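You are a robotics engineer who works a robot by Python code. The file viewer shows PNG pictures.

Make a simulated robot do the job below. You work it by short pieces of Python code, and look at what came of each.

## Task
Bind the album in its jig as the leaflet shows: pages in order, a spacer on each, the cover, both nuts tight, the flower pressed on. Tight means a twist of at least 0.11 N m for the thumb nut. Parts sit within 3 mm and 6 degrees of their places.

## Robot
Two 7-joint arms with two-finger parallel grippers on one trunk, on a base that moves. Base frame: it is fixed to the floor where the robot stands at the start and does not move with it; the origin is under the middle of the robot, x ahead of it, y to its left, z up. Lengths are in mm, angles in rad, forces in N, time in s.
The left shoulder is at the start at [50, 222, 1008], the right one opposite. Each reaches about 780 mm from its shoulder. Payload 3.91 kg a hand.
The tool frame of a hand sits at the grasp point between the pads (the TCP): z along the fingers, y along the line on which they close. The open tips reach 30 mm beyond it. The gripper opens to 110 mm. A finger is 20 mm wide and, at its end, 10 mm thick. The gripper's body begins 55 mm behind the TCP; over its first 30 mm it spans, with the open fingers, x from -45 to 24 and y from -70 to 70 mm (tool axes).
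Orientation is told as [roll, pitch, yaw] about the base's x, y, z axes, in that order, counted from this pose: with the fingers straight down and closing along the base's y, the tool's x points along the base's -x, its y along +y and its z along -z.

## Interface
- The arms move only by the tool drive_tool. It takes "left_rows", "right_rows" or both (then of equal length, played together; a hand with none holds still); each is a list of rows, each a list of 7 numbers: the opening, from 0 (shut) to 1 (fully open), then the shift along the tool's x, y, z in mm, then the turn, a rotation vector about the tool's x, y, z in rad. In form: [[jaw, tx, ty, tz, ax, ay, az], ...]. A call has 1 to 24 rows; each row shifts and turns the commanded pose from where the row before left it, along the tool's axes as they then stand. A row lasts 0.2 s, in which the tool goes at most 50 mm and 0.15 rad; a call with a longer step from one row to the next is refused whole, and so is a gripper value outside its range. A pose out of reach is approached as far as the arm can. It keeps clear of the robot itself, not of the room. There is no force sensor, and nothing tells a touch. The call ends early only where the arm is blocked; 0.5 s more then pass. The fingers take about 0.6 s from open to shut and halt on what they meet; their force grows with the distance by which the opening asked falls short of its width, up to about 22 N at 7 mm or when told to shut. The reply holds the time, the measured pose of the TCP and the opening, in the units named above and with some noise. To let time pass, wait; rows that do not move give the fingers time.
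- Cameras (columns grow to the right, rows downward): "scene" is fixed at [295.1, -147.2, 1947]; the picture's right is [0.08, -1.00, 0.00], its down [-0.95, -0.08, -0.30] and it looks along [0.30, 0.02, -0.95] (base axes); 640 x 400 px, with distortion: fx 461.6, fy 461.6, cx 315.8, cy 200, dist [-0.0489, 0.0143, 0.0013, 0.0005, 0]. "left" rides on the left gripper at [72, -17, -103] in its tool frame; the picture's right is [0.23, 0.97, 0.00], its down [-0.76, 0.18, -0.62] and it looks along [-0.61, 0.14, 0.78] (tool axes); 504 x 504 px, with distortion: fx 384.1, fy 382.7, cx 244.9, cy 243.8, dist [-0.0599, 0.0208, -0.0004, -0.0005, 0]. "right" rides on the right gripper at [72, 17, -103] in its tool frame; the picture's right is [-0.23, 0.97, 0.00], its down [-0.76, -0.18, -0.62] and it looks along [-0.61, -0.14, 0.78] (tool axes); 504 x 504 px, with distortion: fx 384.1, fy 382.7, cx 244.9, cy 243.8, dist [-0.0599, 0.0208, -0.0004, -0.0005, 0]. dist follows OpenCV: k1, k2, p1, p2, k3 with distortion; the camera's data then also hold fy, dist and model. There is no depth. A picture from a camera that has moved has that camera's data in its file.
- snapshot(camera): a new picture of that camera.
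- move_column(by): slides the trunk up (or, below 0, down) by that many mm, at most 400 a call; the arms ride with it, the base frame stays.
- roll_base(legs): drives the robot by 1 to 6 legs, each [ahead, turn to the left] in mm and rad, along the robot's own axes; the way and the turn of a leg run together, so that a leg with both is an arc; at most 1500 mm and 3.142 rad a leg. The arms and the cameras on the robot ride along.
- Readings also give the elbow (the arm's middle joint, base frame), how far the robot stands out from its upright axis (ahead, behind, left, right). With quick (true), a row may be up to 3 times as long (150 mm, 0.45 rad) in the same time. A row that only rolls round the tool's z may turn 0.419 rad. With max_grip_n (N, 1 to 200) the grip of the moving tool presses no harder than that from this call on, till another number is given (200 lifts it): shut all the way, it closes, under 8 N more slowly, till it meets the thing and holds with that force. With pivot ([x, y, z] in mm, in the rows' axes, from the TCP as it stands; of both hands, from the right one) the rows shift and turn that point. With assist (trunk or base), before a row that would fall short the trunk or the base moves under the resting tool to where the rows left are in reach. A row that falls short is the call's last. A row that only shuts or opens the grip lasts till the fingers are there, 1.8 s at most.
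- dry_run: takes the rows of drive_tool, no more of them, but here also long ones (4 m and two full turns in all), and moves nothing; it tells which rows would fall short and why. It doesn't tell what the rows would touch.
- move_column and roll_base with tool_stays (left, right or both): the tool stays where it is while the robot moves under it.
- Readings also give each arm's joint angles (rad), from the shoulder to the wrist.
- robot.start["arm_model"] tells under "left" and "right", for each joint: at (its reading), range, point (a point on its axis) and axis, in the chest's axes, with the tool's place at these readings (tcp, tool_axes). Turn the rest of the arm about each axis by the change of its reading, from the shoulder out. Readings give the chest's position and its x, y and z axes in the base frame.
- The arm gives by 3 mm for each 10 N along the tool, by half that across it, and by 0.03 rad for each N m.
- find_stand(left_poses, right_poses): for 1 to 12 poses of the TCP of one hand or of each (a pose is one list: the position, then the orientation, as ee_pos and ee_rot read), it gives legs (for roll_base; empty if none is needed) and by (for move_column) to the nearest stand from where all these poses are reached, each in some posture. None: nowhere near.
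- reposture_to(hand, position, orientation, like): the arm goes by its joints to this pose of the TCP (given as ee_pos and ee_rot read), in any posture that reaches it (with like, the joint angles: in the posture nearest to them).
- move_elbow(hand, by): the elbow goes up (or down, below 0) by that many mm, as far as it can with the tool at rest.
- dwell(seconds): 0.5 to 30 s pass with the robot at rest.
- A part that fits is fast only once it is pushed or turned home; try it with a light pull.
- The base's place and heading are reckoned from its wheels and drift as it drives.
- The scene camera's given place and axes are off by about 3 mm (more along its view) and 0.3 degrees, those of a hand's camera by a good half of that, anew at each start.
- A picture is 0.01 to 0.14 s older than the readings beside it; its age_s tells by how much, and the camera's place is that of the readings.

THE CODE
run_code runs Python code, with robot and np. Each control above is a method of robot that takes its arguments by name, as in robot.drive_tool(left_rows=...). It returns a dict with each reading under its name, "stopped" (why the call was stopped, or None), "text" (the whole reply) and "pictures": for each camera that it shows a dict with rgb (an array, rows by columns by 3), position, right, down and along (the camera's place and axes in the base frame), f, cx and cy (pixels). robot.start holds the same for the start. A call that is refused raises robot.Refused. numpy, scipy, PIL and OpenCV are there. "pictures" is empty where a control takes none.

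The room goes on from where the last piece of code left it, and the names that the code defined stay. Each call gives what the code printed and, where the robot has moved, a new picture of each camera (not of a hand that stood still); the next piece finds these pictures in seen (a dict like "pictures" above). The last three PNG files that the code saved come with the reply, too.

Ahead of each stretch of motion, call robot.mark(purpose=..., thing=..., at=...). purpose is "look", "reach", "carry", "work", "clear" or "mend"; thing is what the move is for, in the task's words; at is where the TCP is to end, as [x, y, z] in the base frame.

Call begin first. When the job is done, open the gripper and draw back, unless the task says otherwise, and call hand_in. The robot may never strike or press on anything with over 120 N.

Request:
begin()

```text
The code runs in /workdir/runs/start0.
time: 0.0
left_ee_pos: [535.1, 214.1, 997.9]
left_ee_rot: [0.0, 0.0, 0.0]
left_opening: 110.1
left_joint angles: [1.768, 0.513, -1.262, 1.121, 1.552, -2.011, 0.63]
left_elbow: [315.9, 351.9, 1067.3]
right_ee_pos: [359.0, -184.1, 1002.1]
right_ee_rot: [0.002, 0.0, 0.001]
right_opening: 109.9
right_joint angles: [1.784, 0.806, -1.175, 1.955, -1.199, 2.011, -1.88]
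right_elbow: [262.8, -424.9, 1060.2]
trunk travel left (down, up): [-250.0, 232.0]
robot x, y, heading: [0.2, -0.7, -0.001]
stands out: [583.0, 293.0, 422.0, 492.0]
chest position: [0.1, 0.3, 1007.3]
chest axes: [[1.0, 0.0, 0.0], [0.0, 1.0, 0.0], [0.0, 0.0, 1.0]]
at 0 s; pictures: scene, right, left
```

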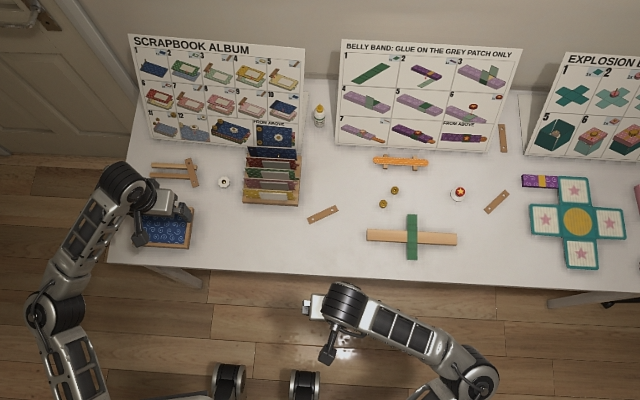

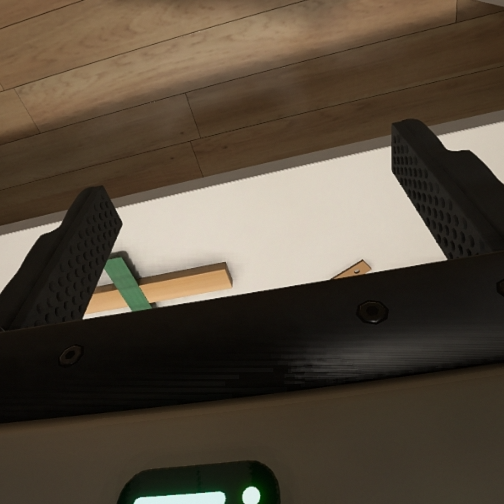

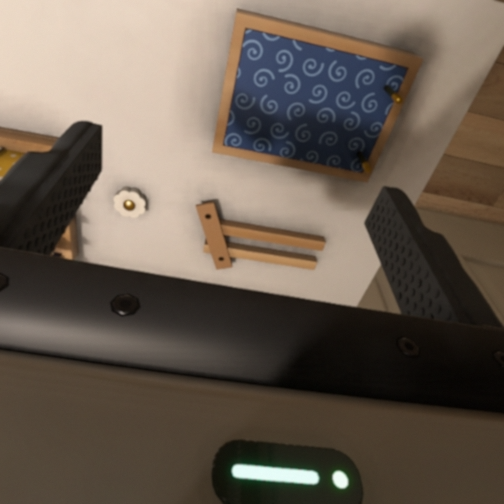

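```python
from PIL import Image
import cv2, os
print(robot.start.keys())
print(robot.start['arm_model'])
P=robot.start['pictures']
for k,v in P.items():
    print(k,{a:(b if a!='rgb' else b.shape) for a,b in v.items()})
def crop(pic,box,s,name):
    im=pic['rgb'] if isinstance(pic,dict) else pic
    x0,y0,x1,y1=box
    c=cv2.resize(im[y0:y1,x0:x1],None,fx=s,fy=s,interpolation=cv2.INTER_CUBIC)
    Image.fromarray(c).save(name)
crop(P['scene'],(120,25,320,160),6,'a.png')
crop(P['scene'],(120,135,350,265),5,'b.png')
crop(P['scene'],(340,135,540,265),5,'c.png')
print(os.getcwd(), os.listdir('.'))
```

```text
dict_keys(['stopped', 'text', 'time', 'left_ee_pos', 'left_ee_rot', 'left_opening', 'left_joint angles', 'left_elbow', 'right_ee_pos', 'right_ee_rot', 'right_opening', 'right_joint angles', 'right_elbow', 'trunk travel left (down, up)', 'robot x, y, heading', 'stands out', 'chest position', 'chest axes', 'pictures', 'arm_model'])
{'left': {'at': [1.76732, 0.51295, -1.26117, 1.1198, 1.5523, -2.0101, 0.62989], 'range': [[-1.15192, 2.96706], [-0.40143, 2.56563], [-2.56563, 2.56563], [0.03491, 2.51327], [-2.86234, 2.86234], [-2.00713, 2.00713], [-3.00197, 3.00197]], 'point': [[50.0, 157.8, 0.0], [50.0, 222.2, 0.0], [126.3, 266.0, 15.2], [312.3, 351.7, 58.4], [391.6, 318.6, 97.3], [534.9, 214.2, 180.6], [534.9, 214.2, 125.6]], 'axis': [[0.0, -1.0, 0.0], [-0.1953, 0.0, 0.9807], [-0.8546, -0.4907, -0.1702], [0.3326, -0.2654, -0.9049], [-0.7315, 0.5331, -0.4252], [-0.589, -0.8081, 0.0002], [0.0001, 0.0001, 1.0]], 'slides': [False, False, False, False, False, False, False], 'tcp': [534.8, 214.2, -9.4], 'tool_axes': [[-1.0, 0.0, 0.0001], [0.0, 1.0, -0.0001], [-0.0001, -0.0001, -1.0]]}, 'right': {'at': [1.78355, 0.80652, -1.17496, 1.95459, -1.19834, 2.00992, -1.87937], 'range': [[-1.15192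, 2.96706], [-0.40143, 2.56563], [-2.56563, 2.56563], [0.03491, 2.51327], [-2.86234, 2.86234], [-2.00713, 2.00713], [-3.00197, 3.00197]], 'point': [[50.0, -157.8, 0.0], [50.0, -222.2, 0.0], [110.4, -286.7, 13.0], [262.7, -424.3, 53.8], [304.8, -353.4, 99.6], [358.7, -184.6, 182.8], [358.7, -184.6, 127.8]], 'axis': [[0.0, -1.0, 0.0], [0.2111, 0.0, -0.9775], [0.6764, -0.7219, 0.1461], [-0.4668, -0.2668, 0.8431], [0.275, 0.8624, 0.4251], [-0.9528, 0.3037, 0.0002], [-0.0002, 0.0, -1.0]], 'slides': [False, False, False, False, False, False, False], 'tcp': [358.7, -184.6, -7.2], 'tool_axes': [[-1.0, 0.0, 0.0002], [0.0, 1.0, 0.0], [-0.0002, 0.0, -1.0]]}}
scene {'position': array([ 295.1, -147.2, 1947. ]), 'right': array([ 0.0807, -0.9967,  0.    ]), 'down': array([-0.9512, -0.077 , -0.2987]), 'along': array([ 0.2977,  0.0241, -0.9544]), 'f': 461.6, 'cx': 315.8, 'cy': 200.0, 'fy': 461.6, 'dist': array([-0.0489,  0.0143,  0.0013,  0.0005,  0.    ]), 'model': 'radial', 'age_s': 0.052, 'rgb': (400, 640, 3)}
right {'position': array([ 285.5, -168.1, 1105.3]), 'right': array([2.276e-01, 9.737e-01, 2.000e-04]), 'down': array([ 0.762 , -0.1782,  0.6226]), 'along': array([ 0.6063, -0.1415, -0.7826]), 'f': 384.1, 'cx': 244.9, 'cy': 243.8, 'fy': 382.7, 'dist': array([-0.0599,  0.0208, -0.0004, -0.0005,  0.    ]), 'model': 'radial', 'age_s': 0.036, 'rgb': (504, 504, 3)}
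left {'position': array([ 461.9,  197.5, 1100.8]), 'right': array([-2.266e-01,  9.739e-01, -7.000e-04]), 'down': array([0.7609, 0.1775, 0.6241]), 'along': array([ 0.608 ,  0.1409, -0.7814]), 'f': 384.1, 'cx': 244.9, 'cy': 243.8, 'fy': 382.7, 'dist': array([-0.0599,  0.0208, -0.0004, -0.0005,  0.    ]), 'model': 'radial', 'age_s': 0.025, 'rgb': (504, 504, 3)}
/workdir/runs/start0 ['now.json', '.link', '.new', 'a.png', '.mark', 'c.png', '.shown', 'printed.txt', 'pics', 'b.png']
at 0 s; pictures: a.png, b.png, c.png
```

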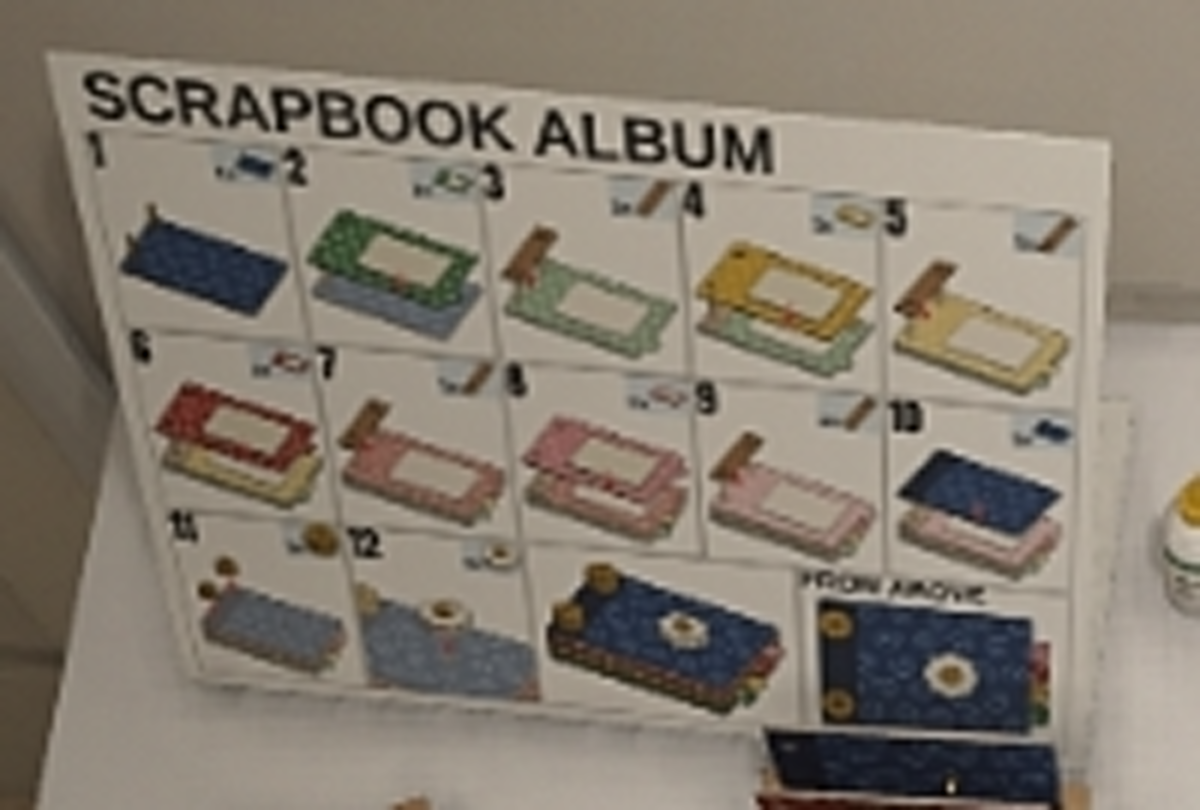

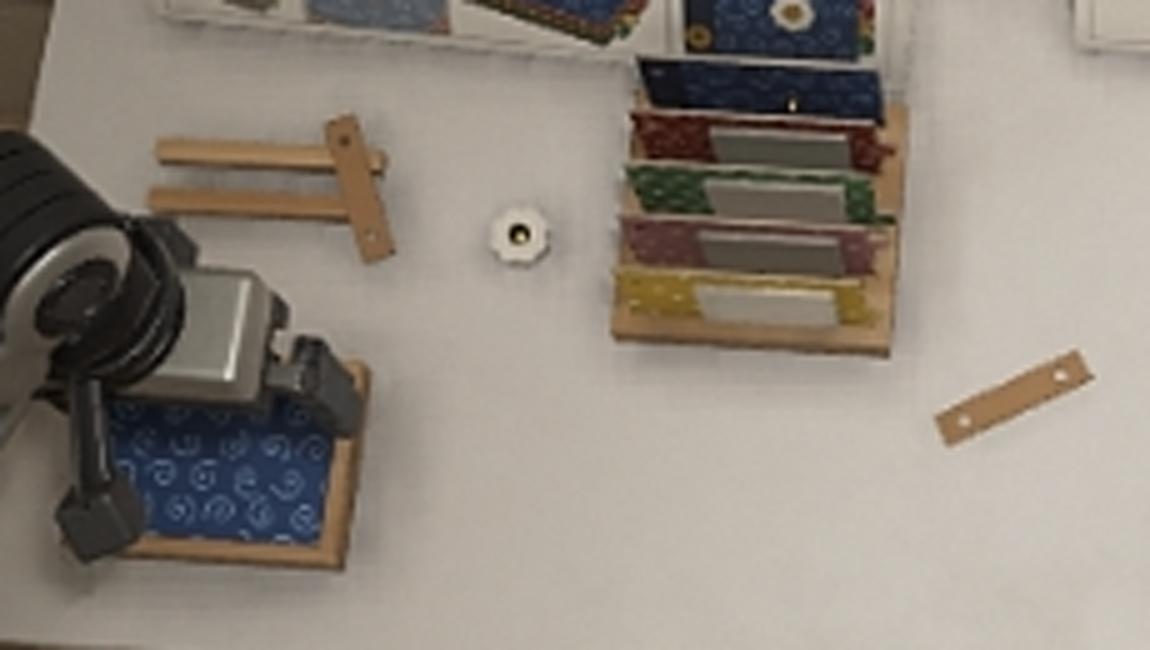

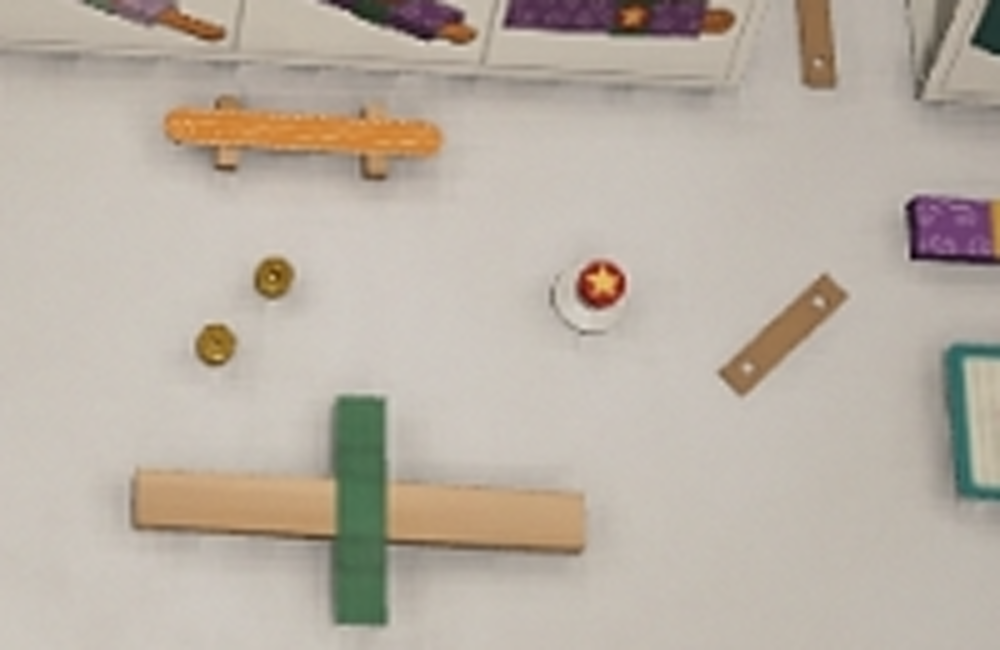

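```python
def snap(cam,n=1):
    ps=[robot.snapshot(camera=cam)['pictures'][cam] for i in range(n)]
    p=dict(ps[-1]); p['rgb']=np.clip(np.mean([q['rgb'].astype(float) for q in ps],0)+.5,0,255).astype(np.uint8)
    for k in ['position','right','down','along']:
        p[k]=np.mean([q[k] for q in ps],0)
    return p
S0=snap('scene',8); L0=snap('left',6); R0=snap('right',4)
def K(p): return np.array([[p['f'],0,p['cx']],[0,p['fy'],p['cy']],[0,0,1.]])
def Rc(p):
    M=np.array([p['right'],p['down'],p['along']]).T
    u,s,vt=np.linalg.svd(M); return u@vt
def ray(p,uv):
    xy=cv2.undistortPoints(np.array(uv,float).reshape(-1,1,2),K(p),np.array(p['dist'])).reshape(-1,2)
    d=np.c_[xy,np.ones(len(xy))]@Rc(p).T
    return d/np.linalg.norm(d,axis=1,keepdims=True)
def onz(p,uv,z):
    d=ray(p,uv); t=(z-p['position'][2])/d[:,2]
    return np.squeeze(p['position']+d*t[:,None])
def proj(p,X):
    X=np.array(X,float).reshape(-1,3); c=(X-p['position'])@Rc(p)
    return np.squeeze(cv2.projectPoints(c,np.zeros(3),np.zeros(3),K(p),np.array(p['dist']))[0])
def tri(obs):
    A=np.zeros((3,3));b=np.zeros(3)
    for p,uv in obs:
        d=ray(p,uv)[0];M=np.eye(3)-np.outer(d,d);A+=M;b+=M@p['position']
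    X=np.linalg.solve(A,b)
    return X,[np.round(proj(p,X)-uv,1) for p,uv in obs]
def crop(pic,box,s,name,grid=10,pts=None,gain=1):
    im=pic['rgb'] if isinstance(pic,dict) else pic
    x0,y0,x1,y1=box
    c=cv2.resize(im[y0:y1,x0:x1],None,fx=s,fy=s,interpolation=cv2.INTER_CUBIC)
    if gain!=1: c=(255*(c/255.)**(1/gain)).astype(np.uint8)
    c=np.ascontiguousarray(c)
    if grid:
        for x in range((x0//grid+1)*grid,x1,grid):
            X=int((x-x0+.5)*s); cv2.line(c,(X,0),(X,8),(255,0,0),1); cv2.putText(c,str(x),(X-12,20),0,.4,(255,0,0),1)
        for y in range((y0//grid+1)*grid,y1,grid):
            Y=int((y-y0+.5)*s); cv2.line(c,(0,Y),(8,Y),(255,0,0),1); cv2.putText(c,str(y),(10,Y+4),0,.4,(255,0,0),1)
    if pts is not None:
        for u,v in np.array(pts).reshape(-1,2):
            cv2.drawMarker(c,(int((u-x0+.5)*s),int((v-y0+.5)*s)),(0,255,255),cv2.MARKER_CROSS,9,1)
    Image.fromarray(c).save(name)
np.set_printoptions(precision=3,suppress=True,linewidth=150)
crop(S0,(120,25,320,160),7,'a.png',0)
crop(S0,(230,135,320,215),12,'b.png')
crop(L0,(90,0,440,290),3,'c.png',20)
```

```text
at 0 s; pictures: a.png, b.png, c.png
```

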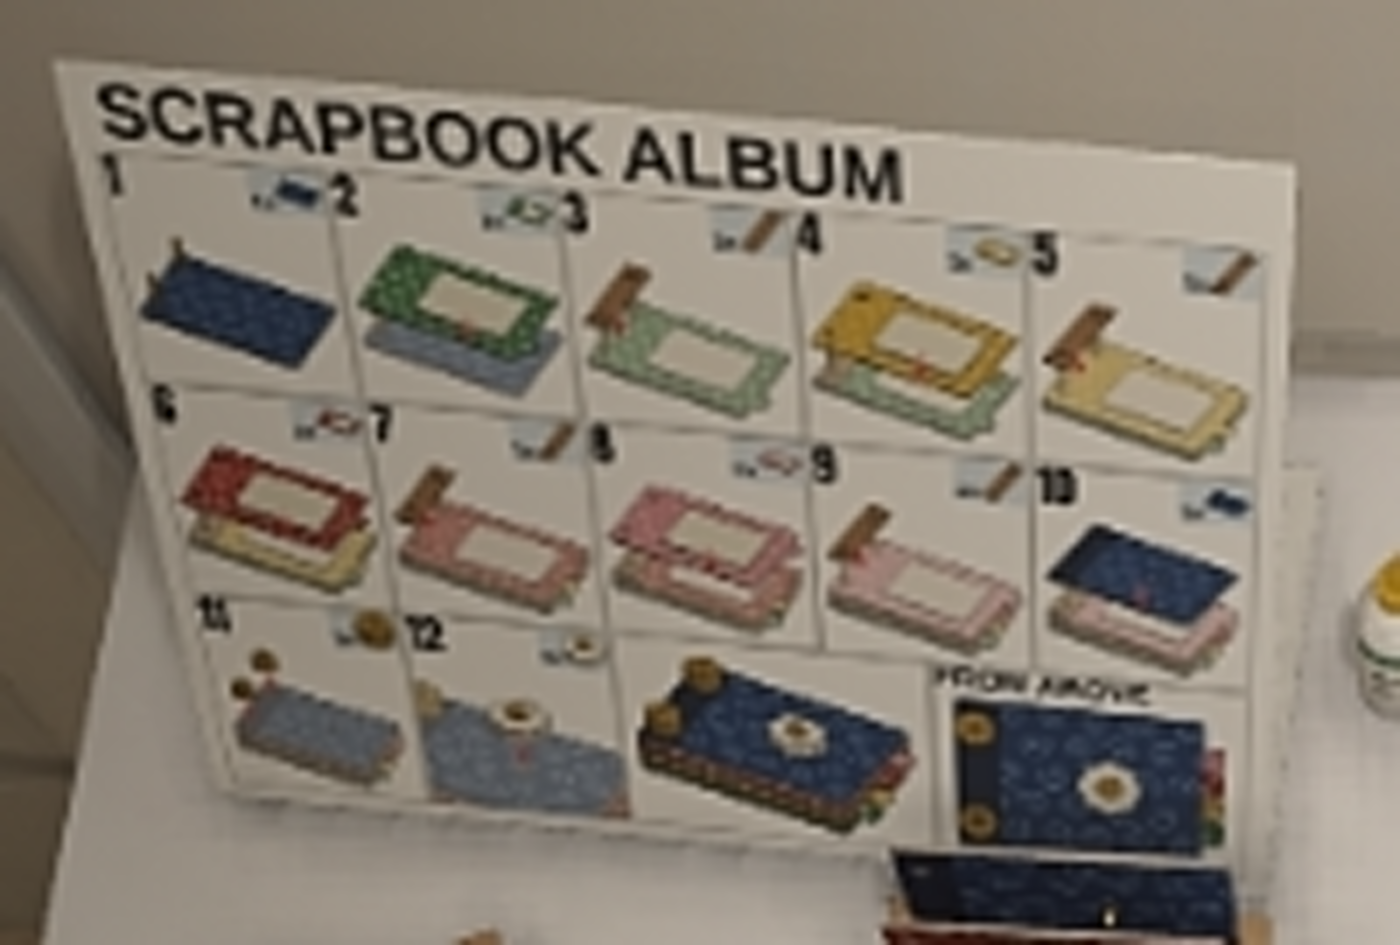

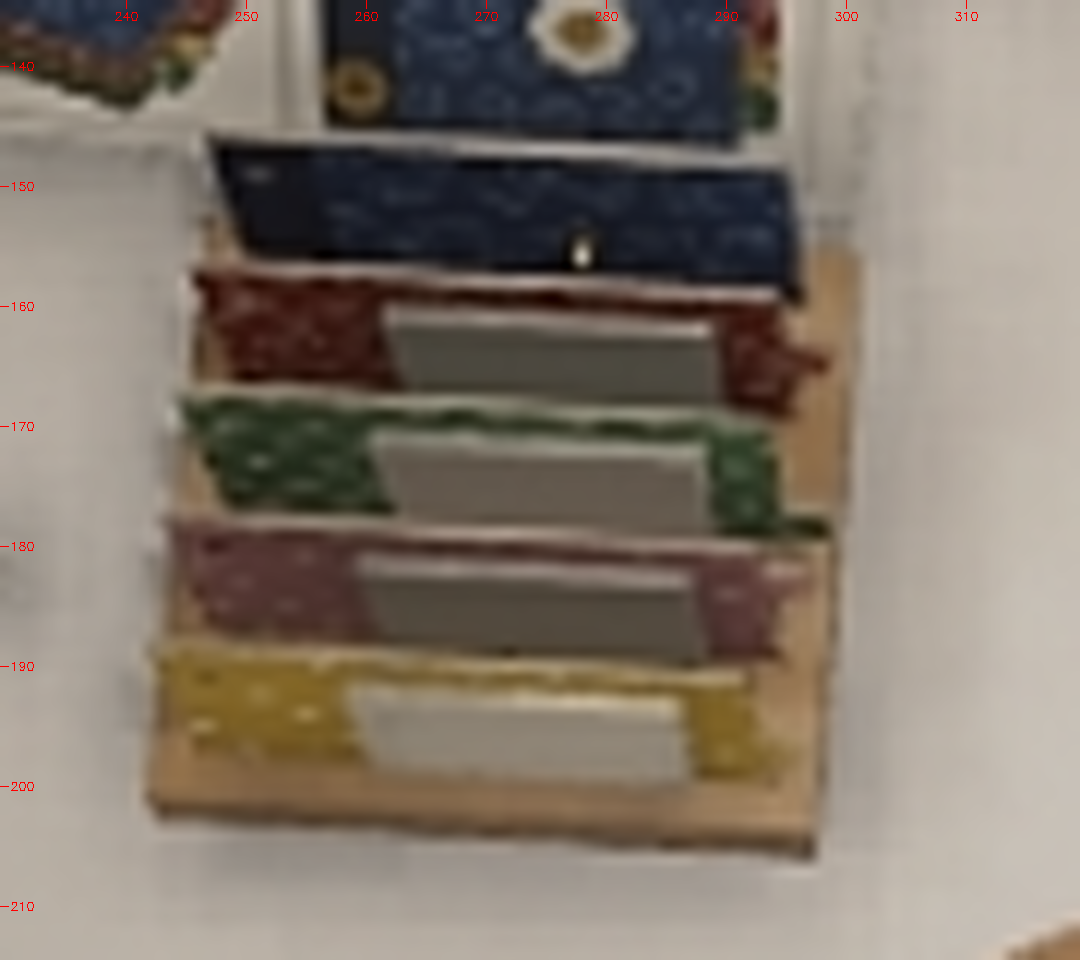

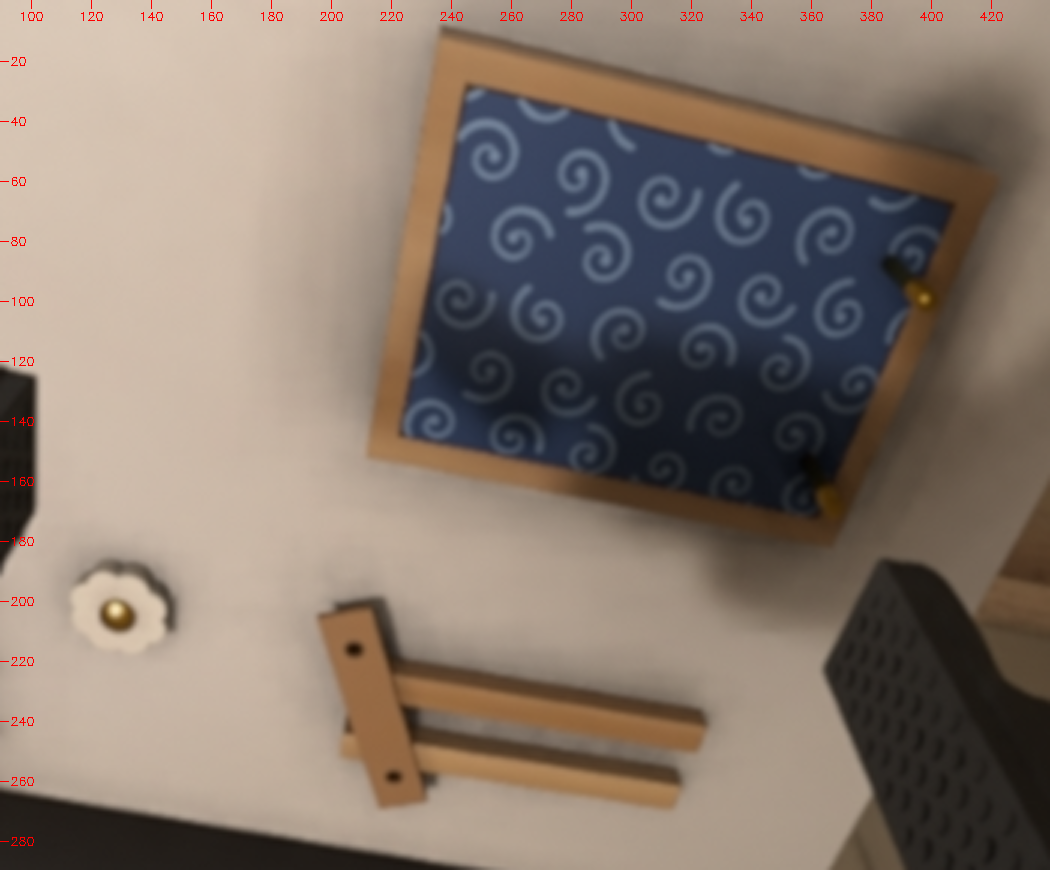

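```python
crop(S0,(120,150,240,260),9,'a.png')
crop(S0,(295,175,415,235),10,'b.png')
crop(S0,(470,115,530,220),10,'c.png')
```

```text
at 0 s; pictures: a.png, b.png, c.png
```

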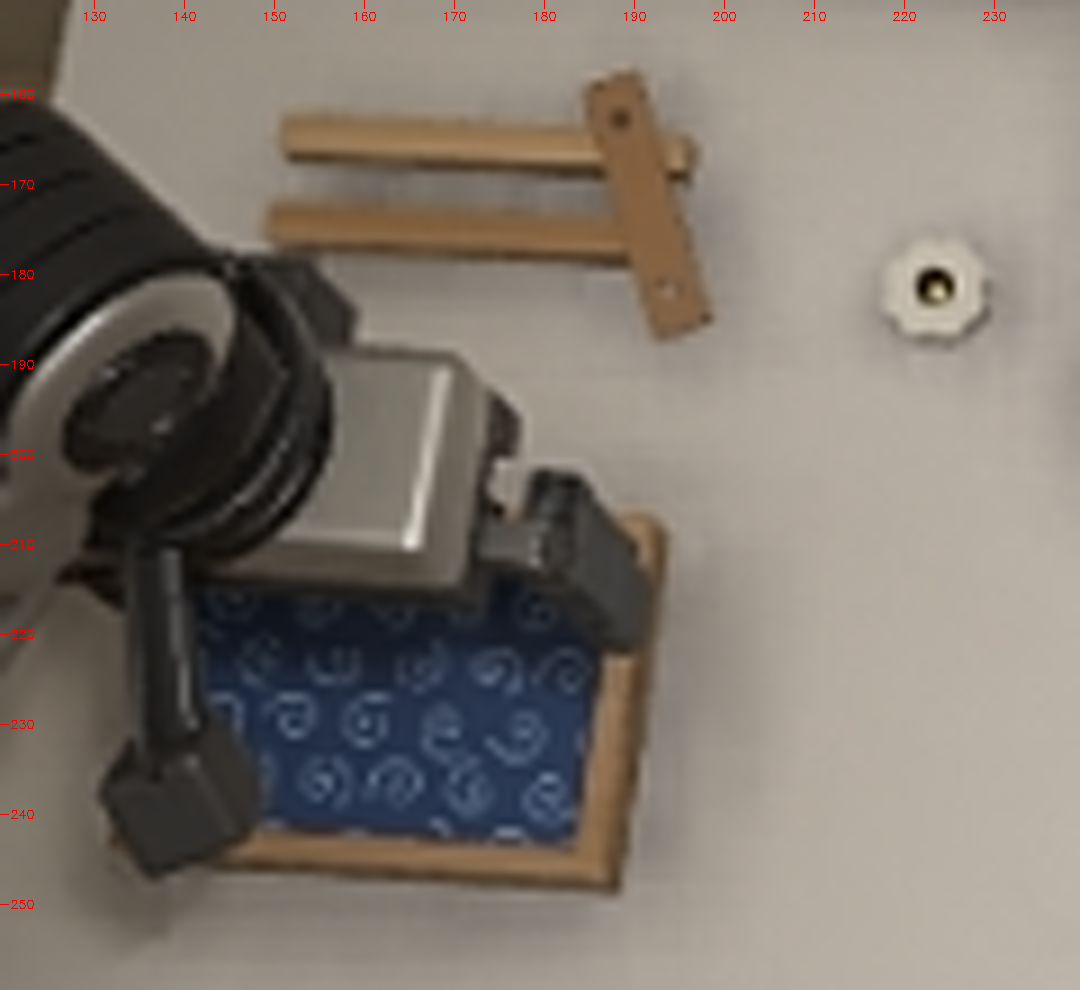

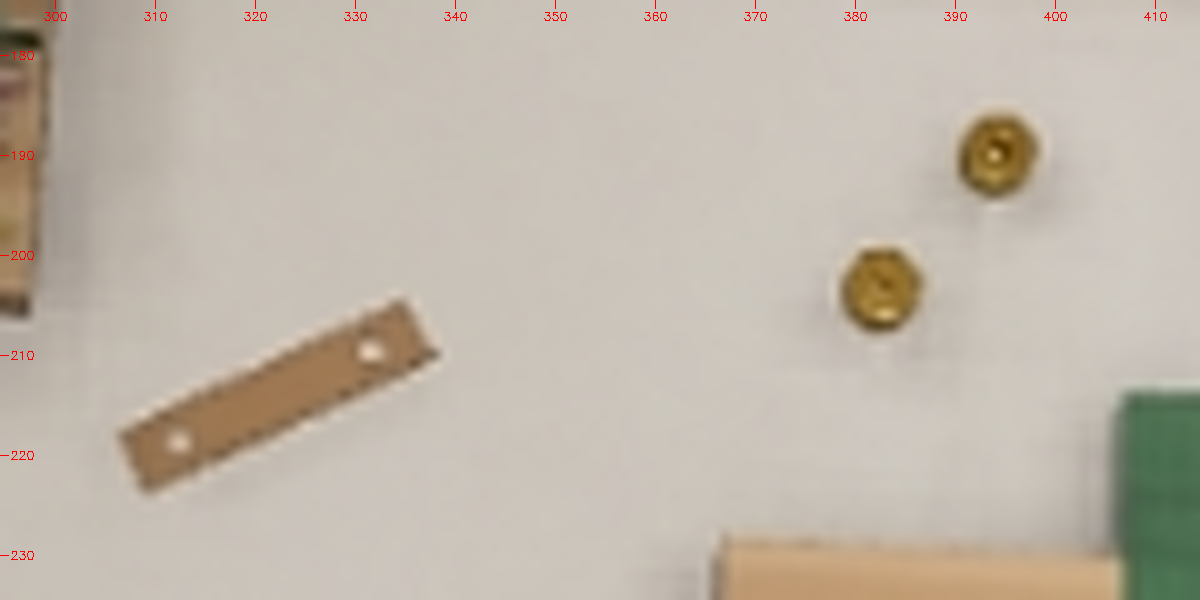

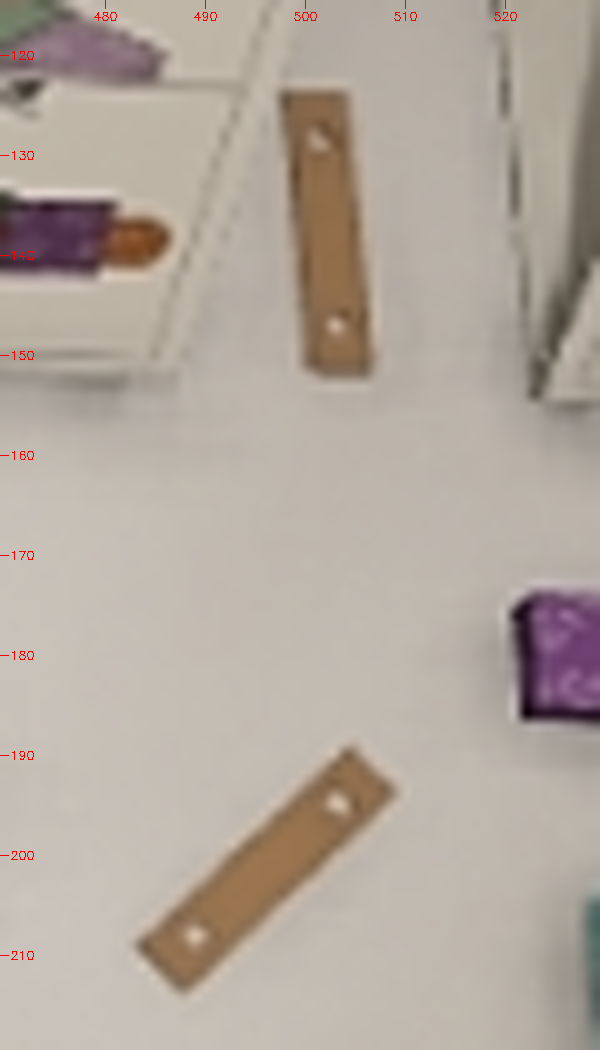

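```python
for n,a,b in [('flower',(223.4,181.3),(128.7,204.3)),('sp hole far',(188.5,162.7),(220.7,258.5)),('sp hole near',(193.6,181.7),(207.5,216)),
 ('jig in corner',(183.3,243.7),(245.3,27.5)),('rail near end',(149.5,174),(324,246)),('spiral',(180.2,238.4),(253,51)),('spiral2',(152.3,229.3),(344,99))]:
    print(n,tri([(S0,a),(L0,b)]))
crop(R0,(70,230,390,330),4,'a.png',20)
```

```text
flower (array([689.774, 132.75 , 781.032]), [array([0.4, 0.6]), array([0.9, 1.7])])
sp hole far (array([735.37 , 234.78 , 784.039]), [array([0.4, 0.3]), array([0.9, 0.8])])
sp hole near (array([680.759, 211.019, 787.584]), [array([0.4, 0.3]), array([0.8, 1.1])])
jig in corner (array([508.302, 207.844, 800.557]), [array([-0.2,  0.6]), array([-0.8,  2.3])])
rail near end (array([698.127, 340.529, 775.82 ]), [array([-0.1, -0. ]), array([-0.2, -0.1])])
spiral (array([520.912, 216.694, 804.183]), [array([-0.1,  0.5]), array([-0.4,  1.7])])
spiral2 (array([543.682, 300.845, 780.814]), [array([0.2, 0.4]), array([0.3, 1.4])])
at 0 s; pictures: a.png
```

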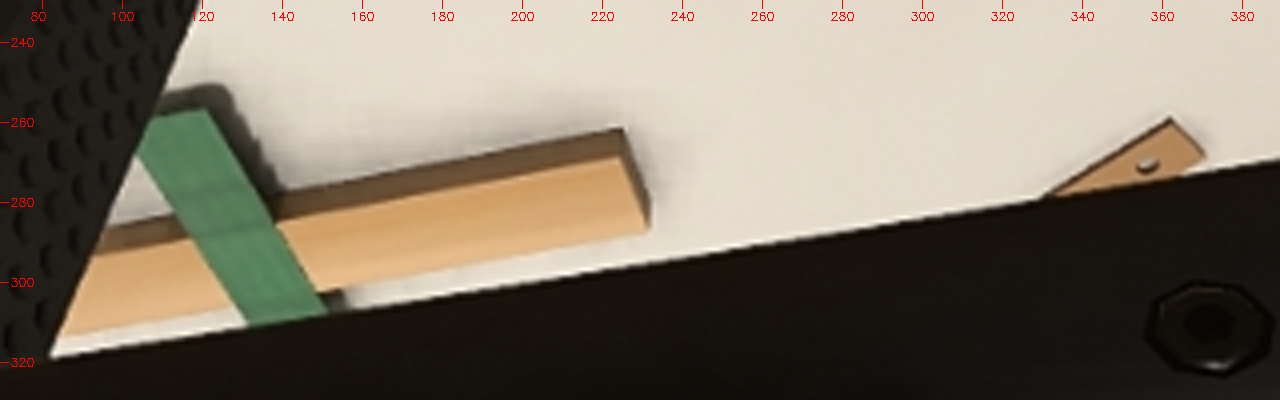

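```python
print(tri([(S0,(312.4,218.7)),(R0,(356.3,270.8))]))
print(tri([(S0,(309.3,224)),(R0,(362,259.5))]))
print(tri([(S0,(306.2,217.8)),(R0,(370.8,268.2))]))
zt=770
for n,uv in dict(sA=[(312.4,218.7),(331.6,209.5)],sB=[(489.1,208),(503.3,194.7)],sC=[(503.2,147),(501.4,128.3)],nuts=[(382.6,203.3),(394.2,190)],
  rack=[(241.8,201),(297.5,205),(301,155.5),(246.5,152.5)], table=[(108,263),(400,279),(640,292),(125,160)],leaf=[(148,139),(302,147),(336,145),(486,152),(523,154)]).items():
    print(n,onz(S0,uv,zt))
for z in (775,780,785,790):
    J=onz(L0,[(245.3,27.5),(407.5,67.5),(366,173),(222.5,145)],z); print(z,J,np.linalg.norm(J-np.roll(J,1,0),axis=1))
    print(onz(L0,[(387,88),(359,154)],z), onz(S0,(183.3,243.7),z))
for z in (840,850,860,870):
    print(z)
    for uv in [[(246.5,145.5),(295,148.3)],[(245.3,156.3),(294.5,159)],[(244.3,166.5),(293.5,169.3)],[(243.3,177.3),(292.5,180)],[(242,188),(291.5,191)]]:
        a=onz(S0,uv,z); print(a.ravel(),np.linalg.norm(a[0]-a[1]))
```

```text
(array([ 607.51 , -111.776,  778.446]), [array([-0.5,  0.1]), array([-1. ,  0.3])])
(array([ 592.858, -104.564,  776.971]), [array([-0.6,  0.1]), array([-1.3,  0.5])])
(array([608.9  , -95.037, 776.945]), [array([-0.6,  0.1]), array([-1.2,  0.5])])
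sA [[ 610.018 -112.703  770.   ]
 [ 639.315 -161.412  770.   ]]
sB [[ 677.553 -581.107  770.   ]
 [ 718.375 -621.055  770.   ]]
sC [[ 859.597 -626.987  770.   ]
 [ 917.312 -624.52   770.   ]]
nuts [[ 667.488 -295.853  770.   ]
 [ 707.489 -325.665  770.   ]]
rack [[643.55   79.533 770.   ]
 [644.431 -70.024 770.   ]
 [787.135 -66.419 770.   ]
 [784.099  84.759 770.   ]]
table [[ 448.905  405.023  770.   ]
 [ 469.916 -347.727  770.   ]
 [ 483.605 -966.707  770.   ]
 [ 735.707  419.274  770.   ]]
leaf [[ 803.509  367.148  770.   ]
 [ 812.771  -66.869  770.   ]
 [ 826.419 -160.48   770.   ]
 [ 840.167 -577.947  770.   ]
 [ 843.056 -681.826  770.   ]]
775 [[510.556 208.946 775.   ]
 [507.953 342.573 775.   ]
 [604.892 348.951 775.   ]
 [608.404 210.599 775.   ]] [ 97.862 133.652  97.149 138.397]
[[526.975 333.484 775.   ]
 [588.144 334.508 775.   ]] [514.661 215.612 775.   ]
780 [[509.81  208.77  780.   ]
 [507.246 340.346 780.   ]
 [602.698 346.627 780.   ]
 [606.156 210.398 780.   ]] [ 96.36  131.601  95.658 136.273]
[[525.977 331.397 780.   ]
 [586.207 332.405 780.   ]] [513.724 214.064 780.   ]
785 [[509.063 208.594 785.   ]
 [506.539 338.12  785.   ]
 [600.503 344.302 785.   ]
 [603.907 210.197 785.   ]] [ 94.858 129.55   94.167 134.149]
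[[524.978 329.31  785.   ]
 [584.269 330.303 785.   ]] [512.788 212.516 785.   ]
790 [[508.316 208.419 790.   ]
 [505.832 335.893 790.   ]
 [598.309 341.978 790.   ]
 [601.659 209.996 790.   ]] [ 93.356 127.499  92.676 132.025]
[[523.979 327.223 790.   ]
 [582.332 328.2   790.   ]] [511.851 210.968 790.   ]
840
[774.734  73.494 840.    776.847 -53.785 840.   ] 127.29725517521969
[744.154  72.716 840.    746.769 -55.348 840.   ] 128.0901364781865
[715.742  71.658 840.    718.152 -55.497 840.   ] 127.17841028313231
[686.124  70.416 840.    688.878 -55.745 840.   ] 126.19089607395934
[657.161  70.    840.    659.248 -56.061 840.   ] 126.07814656484624
850
[770.401  71.501 850.    772.495 -54.629 850.   ] 126.14732513750317
[740.097  70.729 850.    742.689 -56.178 850.   ] 126.93304400774217
[711.942  69.681 850.    714.33  -56.326 850.   ] 126.02955382167677
[682.592  68.45  850.    685.321 -56.571 850.   ] 125.05096024673297
[653.891  68.037 850.    655.958 -56.885 850.   ] 124.93922925170399
860
[766.068  69.507 860.    768.144 -55.473 860.   ] 124.99739509978664
[736.041  68.742 860.    738.609 -57.007 860.   ] 125.77595153729784
[708.143  67.704 860.    710.509 -57.154 860.   ] 124.8806973602212
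[679.059  66.485 860.    681.764 -57.397 860.   ] 123.91102441950663
[650.62   66.075 860.    652.669 -57.708 860.   ] 123.80031193856173
870
[761.736  67.513 870.    763.792 -56.317 870.   ] 123.8474650620701
[731.984  66.756 870.    734.529 -57.837 870.   ] 124.6188590668535
[704.343  65.727 870.    706.687 -57.982 870.   ] 123.73184089876558
[675.527  64.519 870.    678.206 -58.223 870.   ] 122.77108859228024
[647.349  64.113 870.    649.379 -58.531 870.   ] 122.6613946254195
at 0 s; pictures: none, as the robot has not moved
```

```python
from scipy.spatial.transform import Rotation as Rot, Slerp
R0m=np.diag([-1.,1,-1])
def rpy2R(r): return Rot.from_euler('xyz',r).as_matrix()@R0m
def R2rpy(R): return Rot.from_matrix(R@R0m).as_euler('xyz')
h=np.pi/2
def fs(**k):
    r=robot.find_stand(**k); print(r['text'].replace('\n',' | ')[:400])
sC=[888,-626,805,0,0,0]; sB=[698,-601,805,0,0,-0.8]; postR=[555,332,830,0,0,0]; postL=[555,290,830,0,0,-h]
rackR=[[765,-35,885,0,0,h],[650,-35,885,0,0,h]]
fs(right_poses=[sC])
fs(right_poses=[sC,sB]+rackR,left_poses=[postL,[708,223,815,0,0,0]])
fs(right_poses=[sB,postR]+rackR,left_poses=[postL,[708,223,815,0,0,0]])
fs(right_poses=[sC,sB,postR]+rackR,left_poses=[postL])
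fs(right_poses=[[1000,-300,950,0,0,0]],left_poses=[[1000,200,1050,0,0,0]])
fs(right_poses=[[900,-222,1050,0,0,0]],left_poses=[[900,222,1050,0,0,0]])
print(onz(S0,[(203,287),(550,303)],0))
crop(S0,(0,250,640,400),2,'a.png',50,gain=1.5)
```

```text
legs: [[0.0, -0.895], [480.2, 0.0], [0.0, 1.157]] | by: 0.0
legs: [[0.0, -0.464], [335.4, 0.0], [0.0, 0.726]] | by: 0.0
legs: [[0.0, 0.244], [309.2, 0.0], [0.0, 0.017]] | by: 0.0
legs: None | by: None
legs: None | by: None
legs: None | by: None
[[  483.78    342.433     0.   ]
 [  532.424 -1110.319    -0.   ]]
at 0 s; pictures: scene, a.png
```

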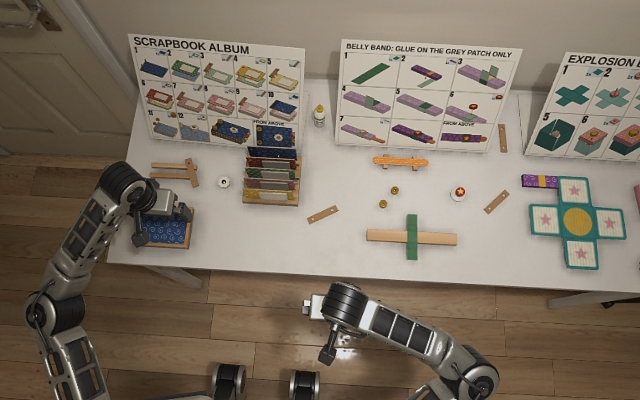

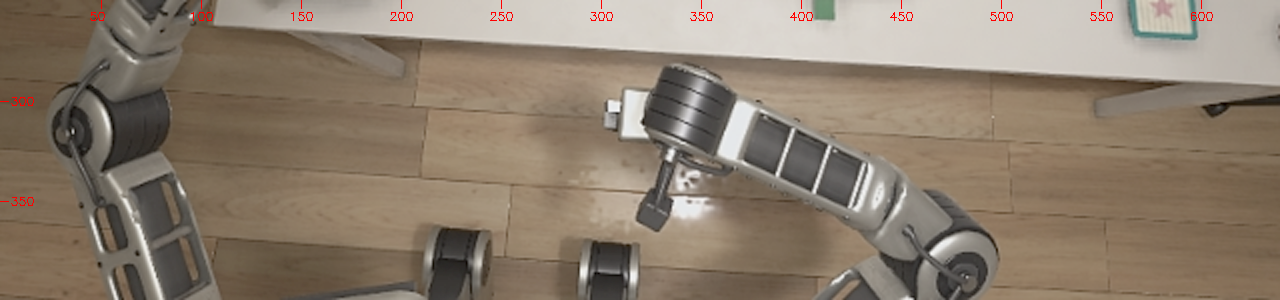

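```python
zt=775
print('bottom',onz(S0,[(148,139),(302,147),(335.5,144),(485,151.5),(523,154)],zt))
for z in (950,975,1000,1025):
    a=onz(S0,[(127.5,33.5),(305,48),(341,39.5),(523.5,48.5),(566,52)],z); print(z,a.ravel(),np.linalg.norm(a[0]-a[1]),np.linalg.norm(a[2]-a[3]))
print('glue',onz(S0,(320,123),zt))
AM=robot.start['arm_model']
def fk(hand,q,full=False):
    m=AM[hand]; T=np.eye(4); pts=[]
    for i in range(7):
        a=np.array(m['axis'][i]);a/=np.linalg.norm(a);p=np.array(m['point'][i])
        pts.append(T[:3,:3]@p+T[:3,3])
        Ri=Rot.from_rotvec(a*(q[i]-m['at'][i])).as_matrix();Ti=np.eye(4);Ti[:3,:3]=Ri;Ti[:3,3]=p-Ri@p;T=T@Ti
    p=T[:3,:3]@np.array(m['tcp'])+T[:3,3];R=T[:3,:3]@np.array(m['tool_axes']).T
    return (p,R,pts) if full else (p,R)
from scipy.optimize import least_squares
def ik(hand,p,R,stand,q0=None,w=0.5):
    x,y,th,zc=stand; Rz=Rot.from_euler('z',th).as_matrix()
    pl=Rz.T@(np.array(p)-[x,y,zc]);Rl=Rz.T@R
    rg=np.array(AM[hand]['range']); q0=np.clip(np.array(AM[hand]['at'] if q0 is None else q0),rg[:,0]+.011,rg[:,1]-.011)
    def f(q):
        a,B=fk(hand,q); return np.r_[a-pl,200*Rot.from_matrix(B@Rl.T).as_rotvec(),w*(q-q0)]
    s=least_squares(f,q0,bounds=(rg[:,0]+.01,rg[:,1]-.01))
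    return s.x,np.linalg.norm(s.fun[:6])
for st in [(300,-150,.26,1007),(300,-100,.26,1007),(300,-120,.15,1007),(300,50,.26,1007),(300,20,.26,1007)]:
    print(st)
    for n,hd,p in [('sC','right',[870,-622,805,0,0,0]),('sB','right',[695,-598,805,0,0,-.8]),('post','right',[555,330,830,0,0,0]),('rack','right',[765,-35,885,0,0,h]),('rack','right',[650,-35,885,0,0,h]),('page','left',postL),('rail','left',[708,223,815,0,0,.4]),('sA','left',[623,-136,805,0,0,-1.0]),('fl','left',[690,133,805,0,0,0])]:
        q,e=ik(hd,p[:3],rpy2R(p[3:]),st); print('  ',n,hd,np.round(q,2),round(e,1))
crop(S0,(440,20,640,170),5,'a.png',20)
```

```text
bottom [[ 801.35   364.963  775.   ]
 [ 810.572  -67.211  775.   ]
 [ 827.062 -158.841  775.   ]
 [ 839.124 -573.374  775.   ]
 [ 840.728 -679.555  775.   ]]
950 [1018.493  401.867  950.    1007.406  -61.938  950.    1040.502 -151.48   950.    1055.34  -619.81   950.    1055.455 -729.877  950.   ] 463.93740826209415 468.5657786763139
975 [1000.354  388.099  975.     989.544  -64.076  975.    1021.811 -151.372  975.    1036.277 -607.96   975.    1036.389 -715.266  975.   ] 452.3040730499051 456.8163860314715
1000 [ 982.215  374.331 1000.     971.683  -66.214 1000.    1003.12  -151.265 1000.    1017.213 -596.109 1000.    1017.323 -700.655 1000.   ] 440.6707378377162 445.06699338662906
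1025 [ 964.075  360.563 1025.     953.822  -68.352 1025.     984.429 -151.158 1025.     998.15  -584.258 1025.     998.257 -686.044 1025.   ] 429.0374026255273 433.3176007417868
glue [ 887.874 -111.041  775.   ]
(300, -150, 0.26, 1007)
   sC right [ 1.67  1.32 -1.75  1.13 -1.57  1.47 -2.99] 23.3
   sB right [ 1.54  1.88 -1.59  1.87 -1.58  1.52 -2.09] 0.0
   post right [ 1.54 -0.39 -1.57  1.14 -1.63  1.09 -1.34] 149.7
   rack right [ 1.67  0.24 -1.49  1.53 -1.57  1.66 -2.99] 45.4
   rack right [ 1.6   0.2  -1.38  1.75 -1.5   1.76 -2.89] 0.0
   page left [ 1.49  1.42 -1.44  2.05  1.58 -1.62 -1.2 ] 0.0
   rail left [ 1.41  0.84 -1.35  1.58  1.46 -1.67  0.86] 0.0
   sA left [ 1.42  0.05 -1.48  1.8   1.44 -1.69  0.48] 0.0
   fl left [ 1.39  0.73 -1.37  1.77  1.45 -1.67  0.75] 0.0
(300, -100, 0.26, 1007)
   sC right [ 1.83  1.35 -1.97  1.1  -1.57  1.4  -2.99] 45.6
   sB right [ 1.55  1.89 -1.6   1.71 -1.57  1.53 -2.26] 0.0
   post right [ 1.57 -0.39 -1.57  1.16 -1.6   1.2  -1.33] 112.4
   rack right [ 1.65  0.38 -1.46  1.68 -1.57  1.7  -2.99] 45.1
   rack right [ 1.58  0.36 -1.35  1.92 -1.48  1.78 -2.88] 0.0
   page left [ 1.47  1.34 -1.42  2.17  1.59 -1.63 -1.01] 0.0
   rail left [ 1.4   0.76 -1.35  1.65  1.46 -1.69  1.01] 0.0
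   sA left [ 1.43 -0.12 -1.49  1.66  1.44 -1.68  0.51] 0.0
   fl left [ 1.39  0.61 -1.38  1.78  1.44 -1.69  0.89] 0.0
(300, -120, 0.15, 1007)
   sC right [ 1.67  1.16 -1.78  1.04 -1.57  1.42 -2.99] 38.8
   sB right [ 1.49  1.7  -1.54  1.73 -1.57  1.52 -2.16] 0.0
   post right [ 1.53 -0.39 -1.57  1.24 -1.64  1.08 -1.35] 154.1
   rack right [ 1.7   0.19 -1.52  1.55 -1.57  1.62 -2.99] 56.6
   rack right [ 1.61  0.16 -1.38  1.75 -1.5   1.75 -2.96] 0.0
   page left [ 1.54  1.58 -1.49  2.2   1.6  -1.61 -1.09] 0.0
   rail left [ 1.4   0.98 -1.35  1.74  1.49 -1.66  1.  ] 0.0
   sA left [ 1.41  0.06 -1.47  1.82  1.44 -1.69  0.59] 0.0
   fl left [ 1.38  0.83 -1.37  1.89  1.47 -1.67  0.89] 0.0
(300, 50, 0.26, 1007)
   sC right [ 2.19  1.37 -2.56  0.95 -1.59  1.11 -2.99] 113.7
   sB right [ 1.51  1.75 -1.58  1.01 -1.53  1.52 -2.82] 0.0
   post right [ 1.62 -0.39 -1.57  1.24 -1.52  1.55 -1.25] 4.8
   rack right [ 1.6   0.8  -1.37  2.02 -1.57  1.81 -2.99] 66.4
   rack right [ 1.28  0.81 -0.97  2.29 -1.47  2.   -2.99] 4.6
   page left [ 1.42  0.91 -1.35  2.34  1.57 -1.7  -0.41] 0.0
   rail left [ 1.4   0.42 -1.36  1.68  1.43 -1.72  1.38] 0.0
   sA left [ 1.5  -0.39 -1.57  1.4   1.49 -1.42  0.53] 49.6
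   fl left [ 1.4   0.2  -1.41  1.66  1.41 -1.71  1.18] 0.0
(300, 20, 0.26, 1007)
   sC right [ 2.18  1.36 -2.52  0.99 -1.57  1.16 -2.99] 100.0
   sB right [ 1.53  1.81 -1.59  1.19 -1.54  1.52 -2.7 ] 0.0
   post right [ 1.62 -0.39 -1.57  1.22 -1.53  1.48 -1.27] 25.9
   rack right [ 1.6   0.72 -1.39  1.96 -1.57  1.79 -2.99] 59.5
   rack right [ 1.52  0.78 -1.25  2.23 -1.42  1.82 -2.99] 0.0
   page left [ 1.43  1.02 -1.36  2.33  1.58 -1.69 -0.53] 0.0
   rail left [ 1.4   0.5  -1.36  1.7   1.44 -1.72  1.31] 0.0
   sA left [ 1.51 -0.39 -1.57  1.39  1.51 -1.49  0.52] 27.9
   fl left [ 1.39  0.28 -1.4   1.71  1.42 -1.71  1.14] 0.0
at 0 s; pictures: a.png
```

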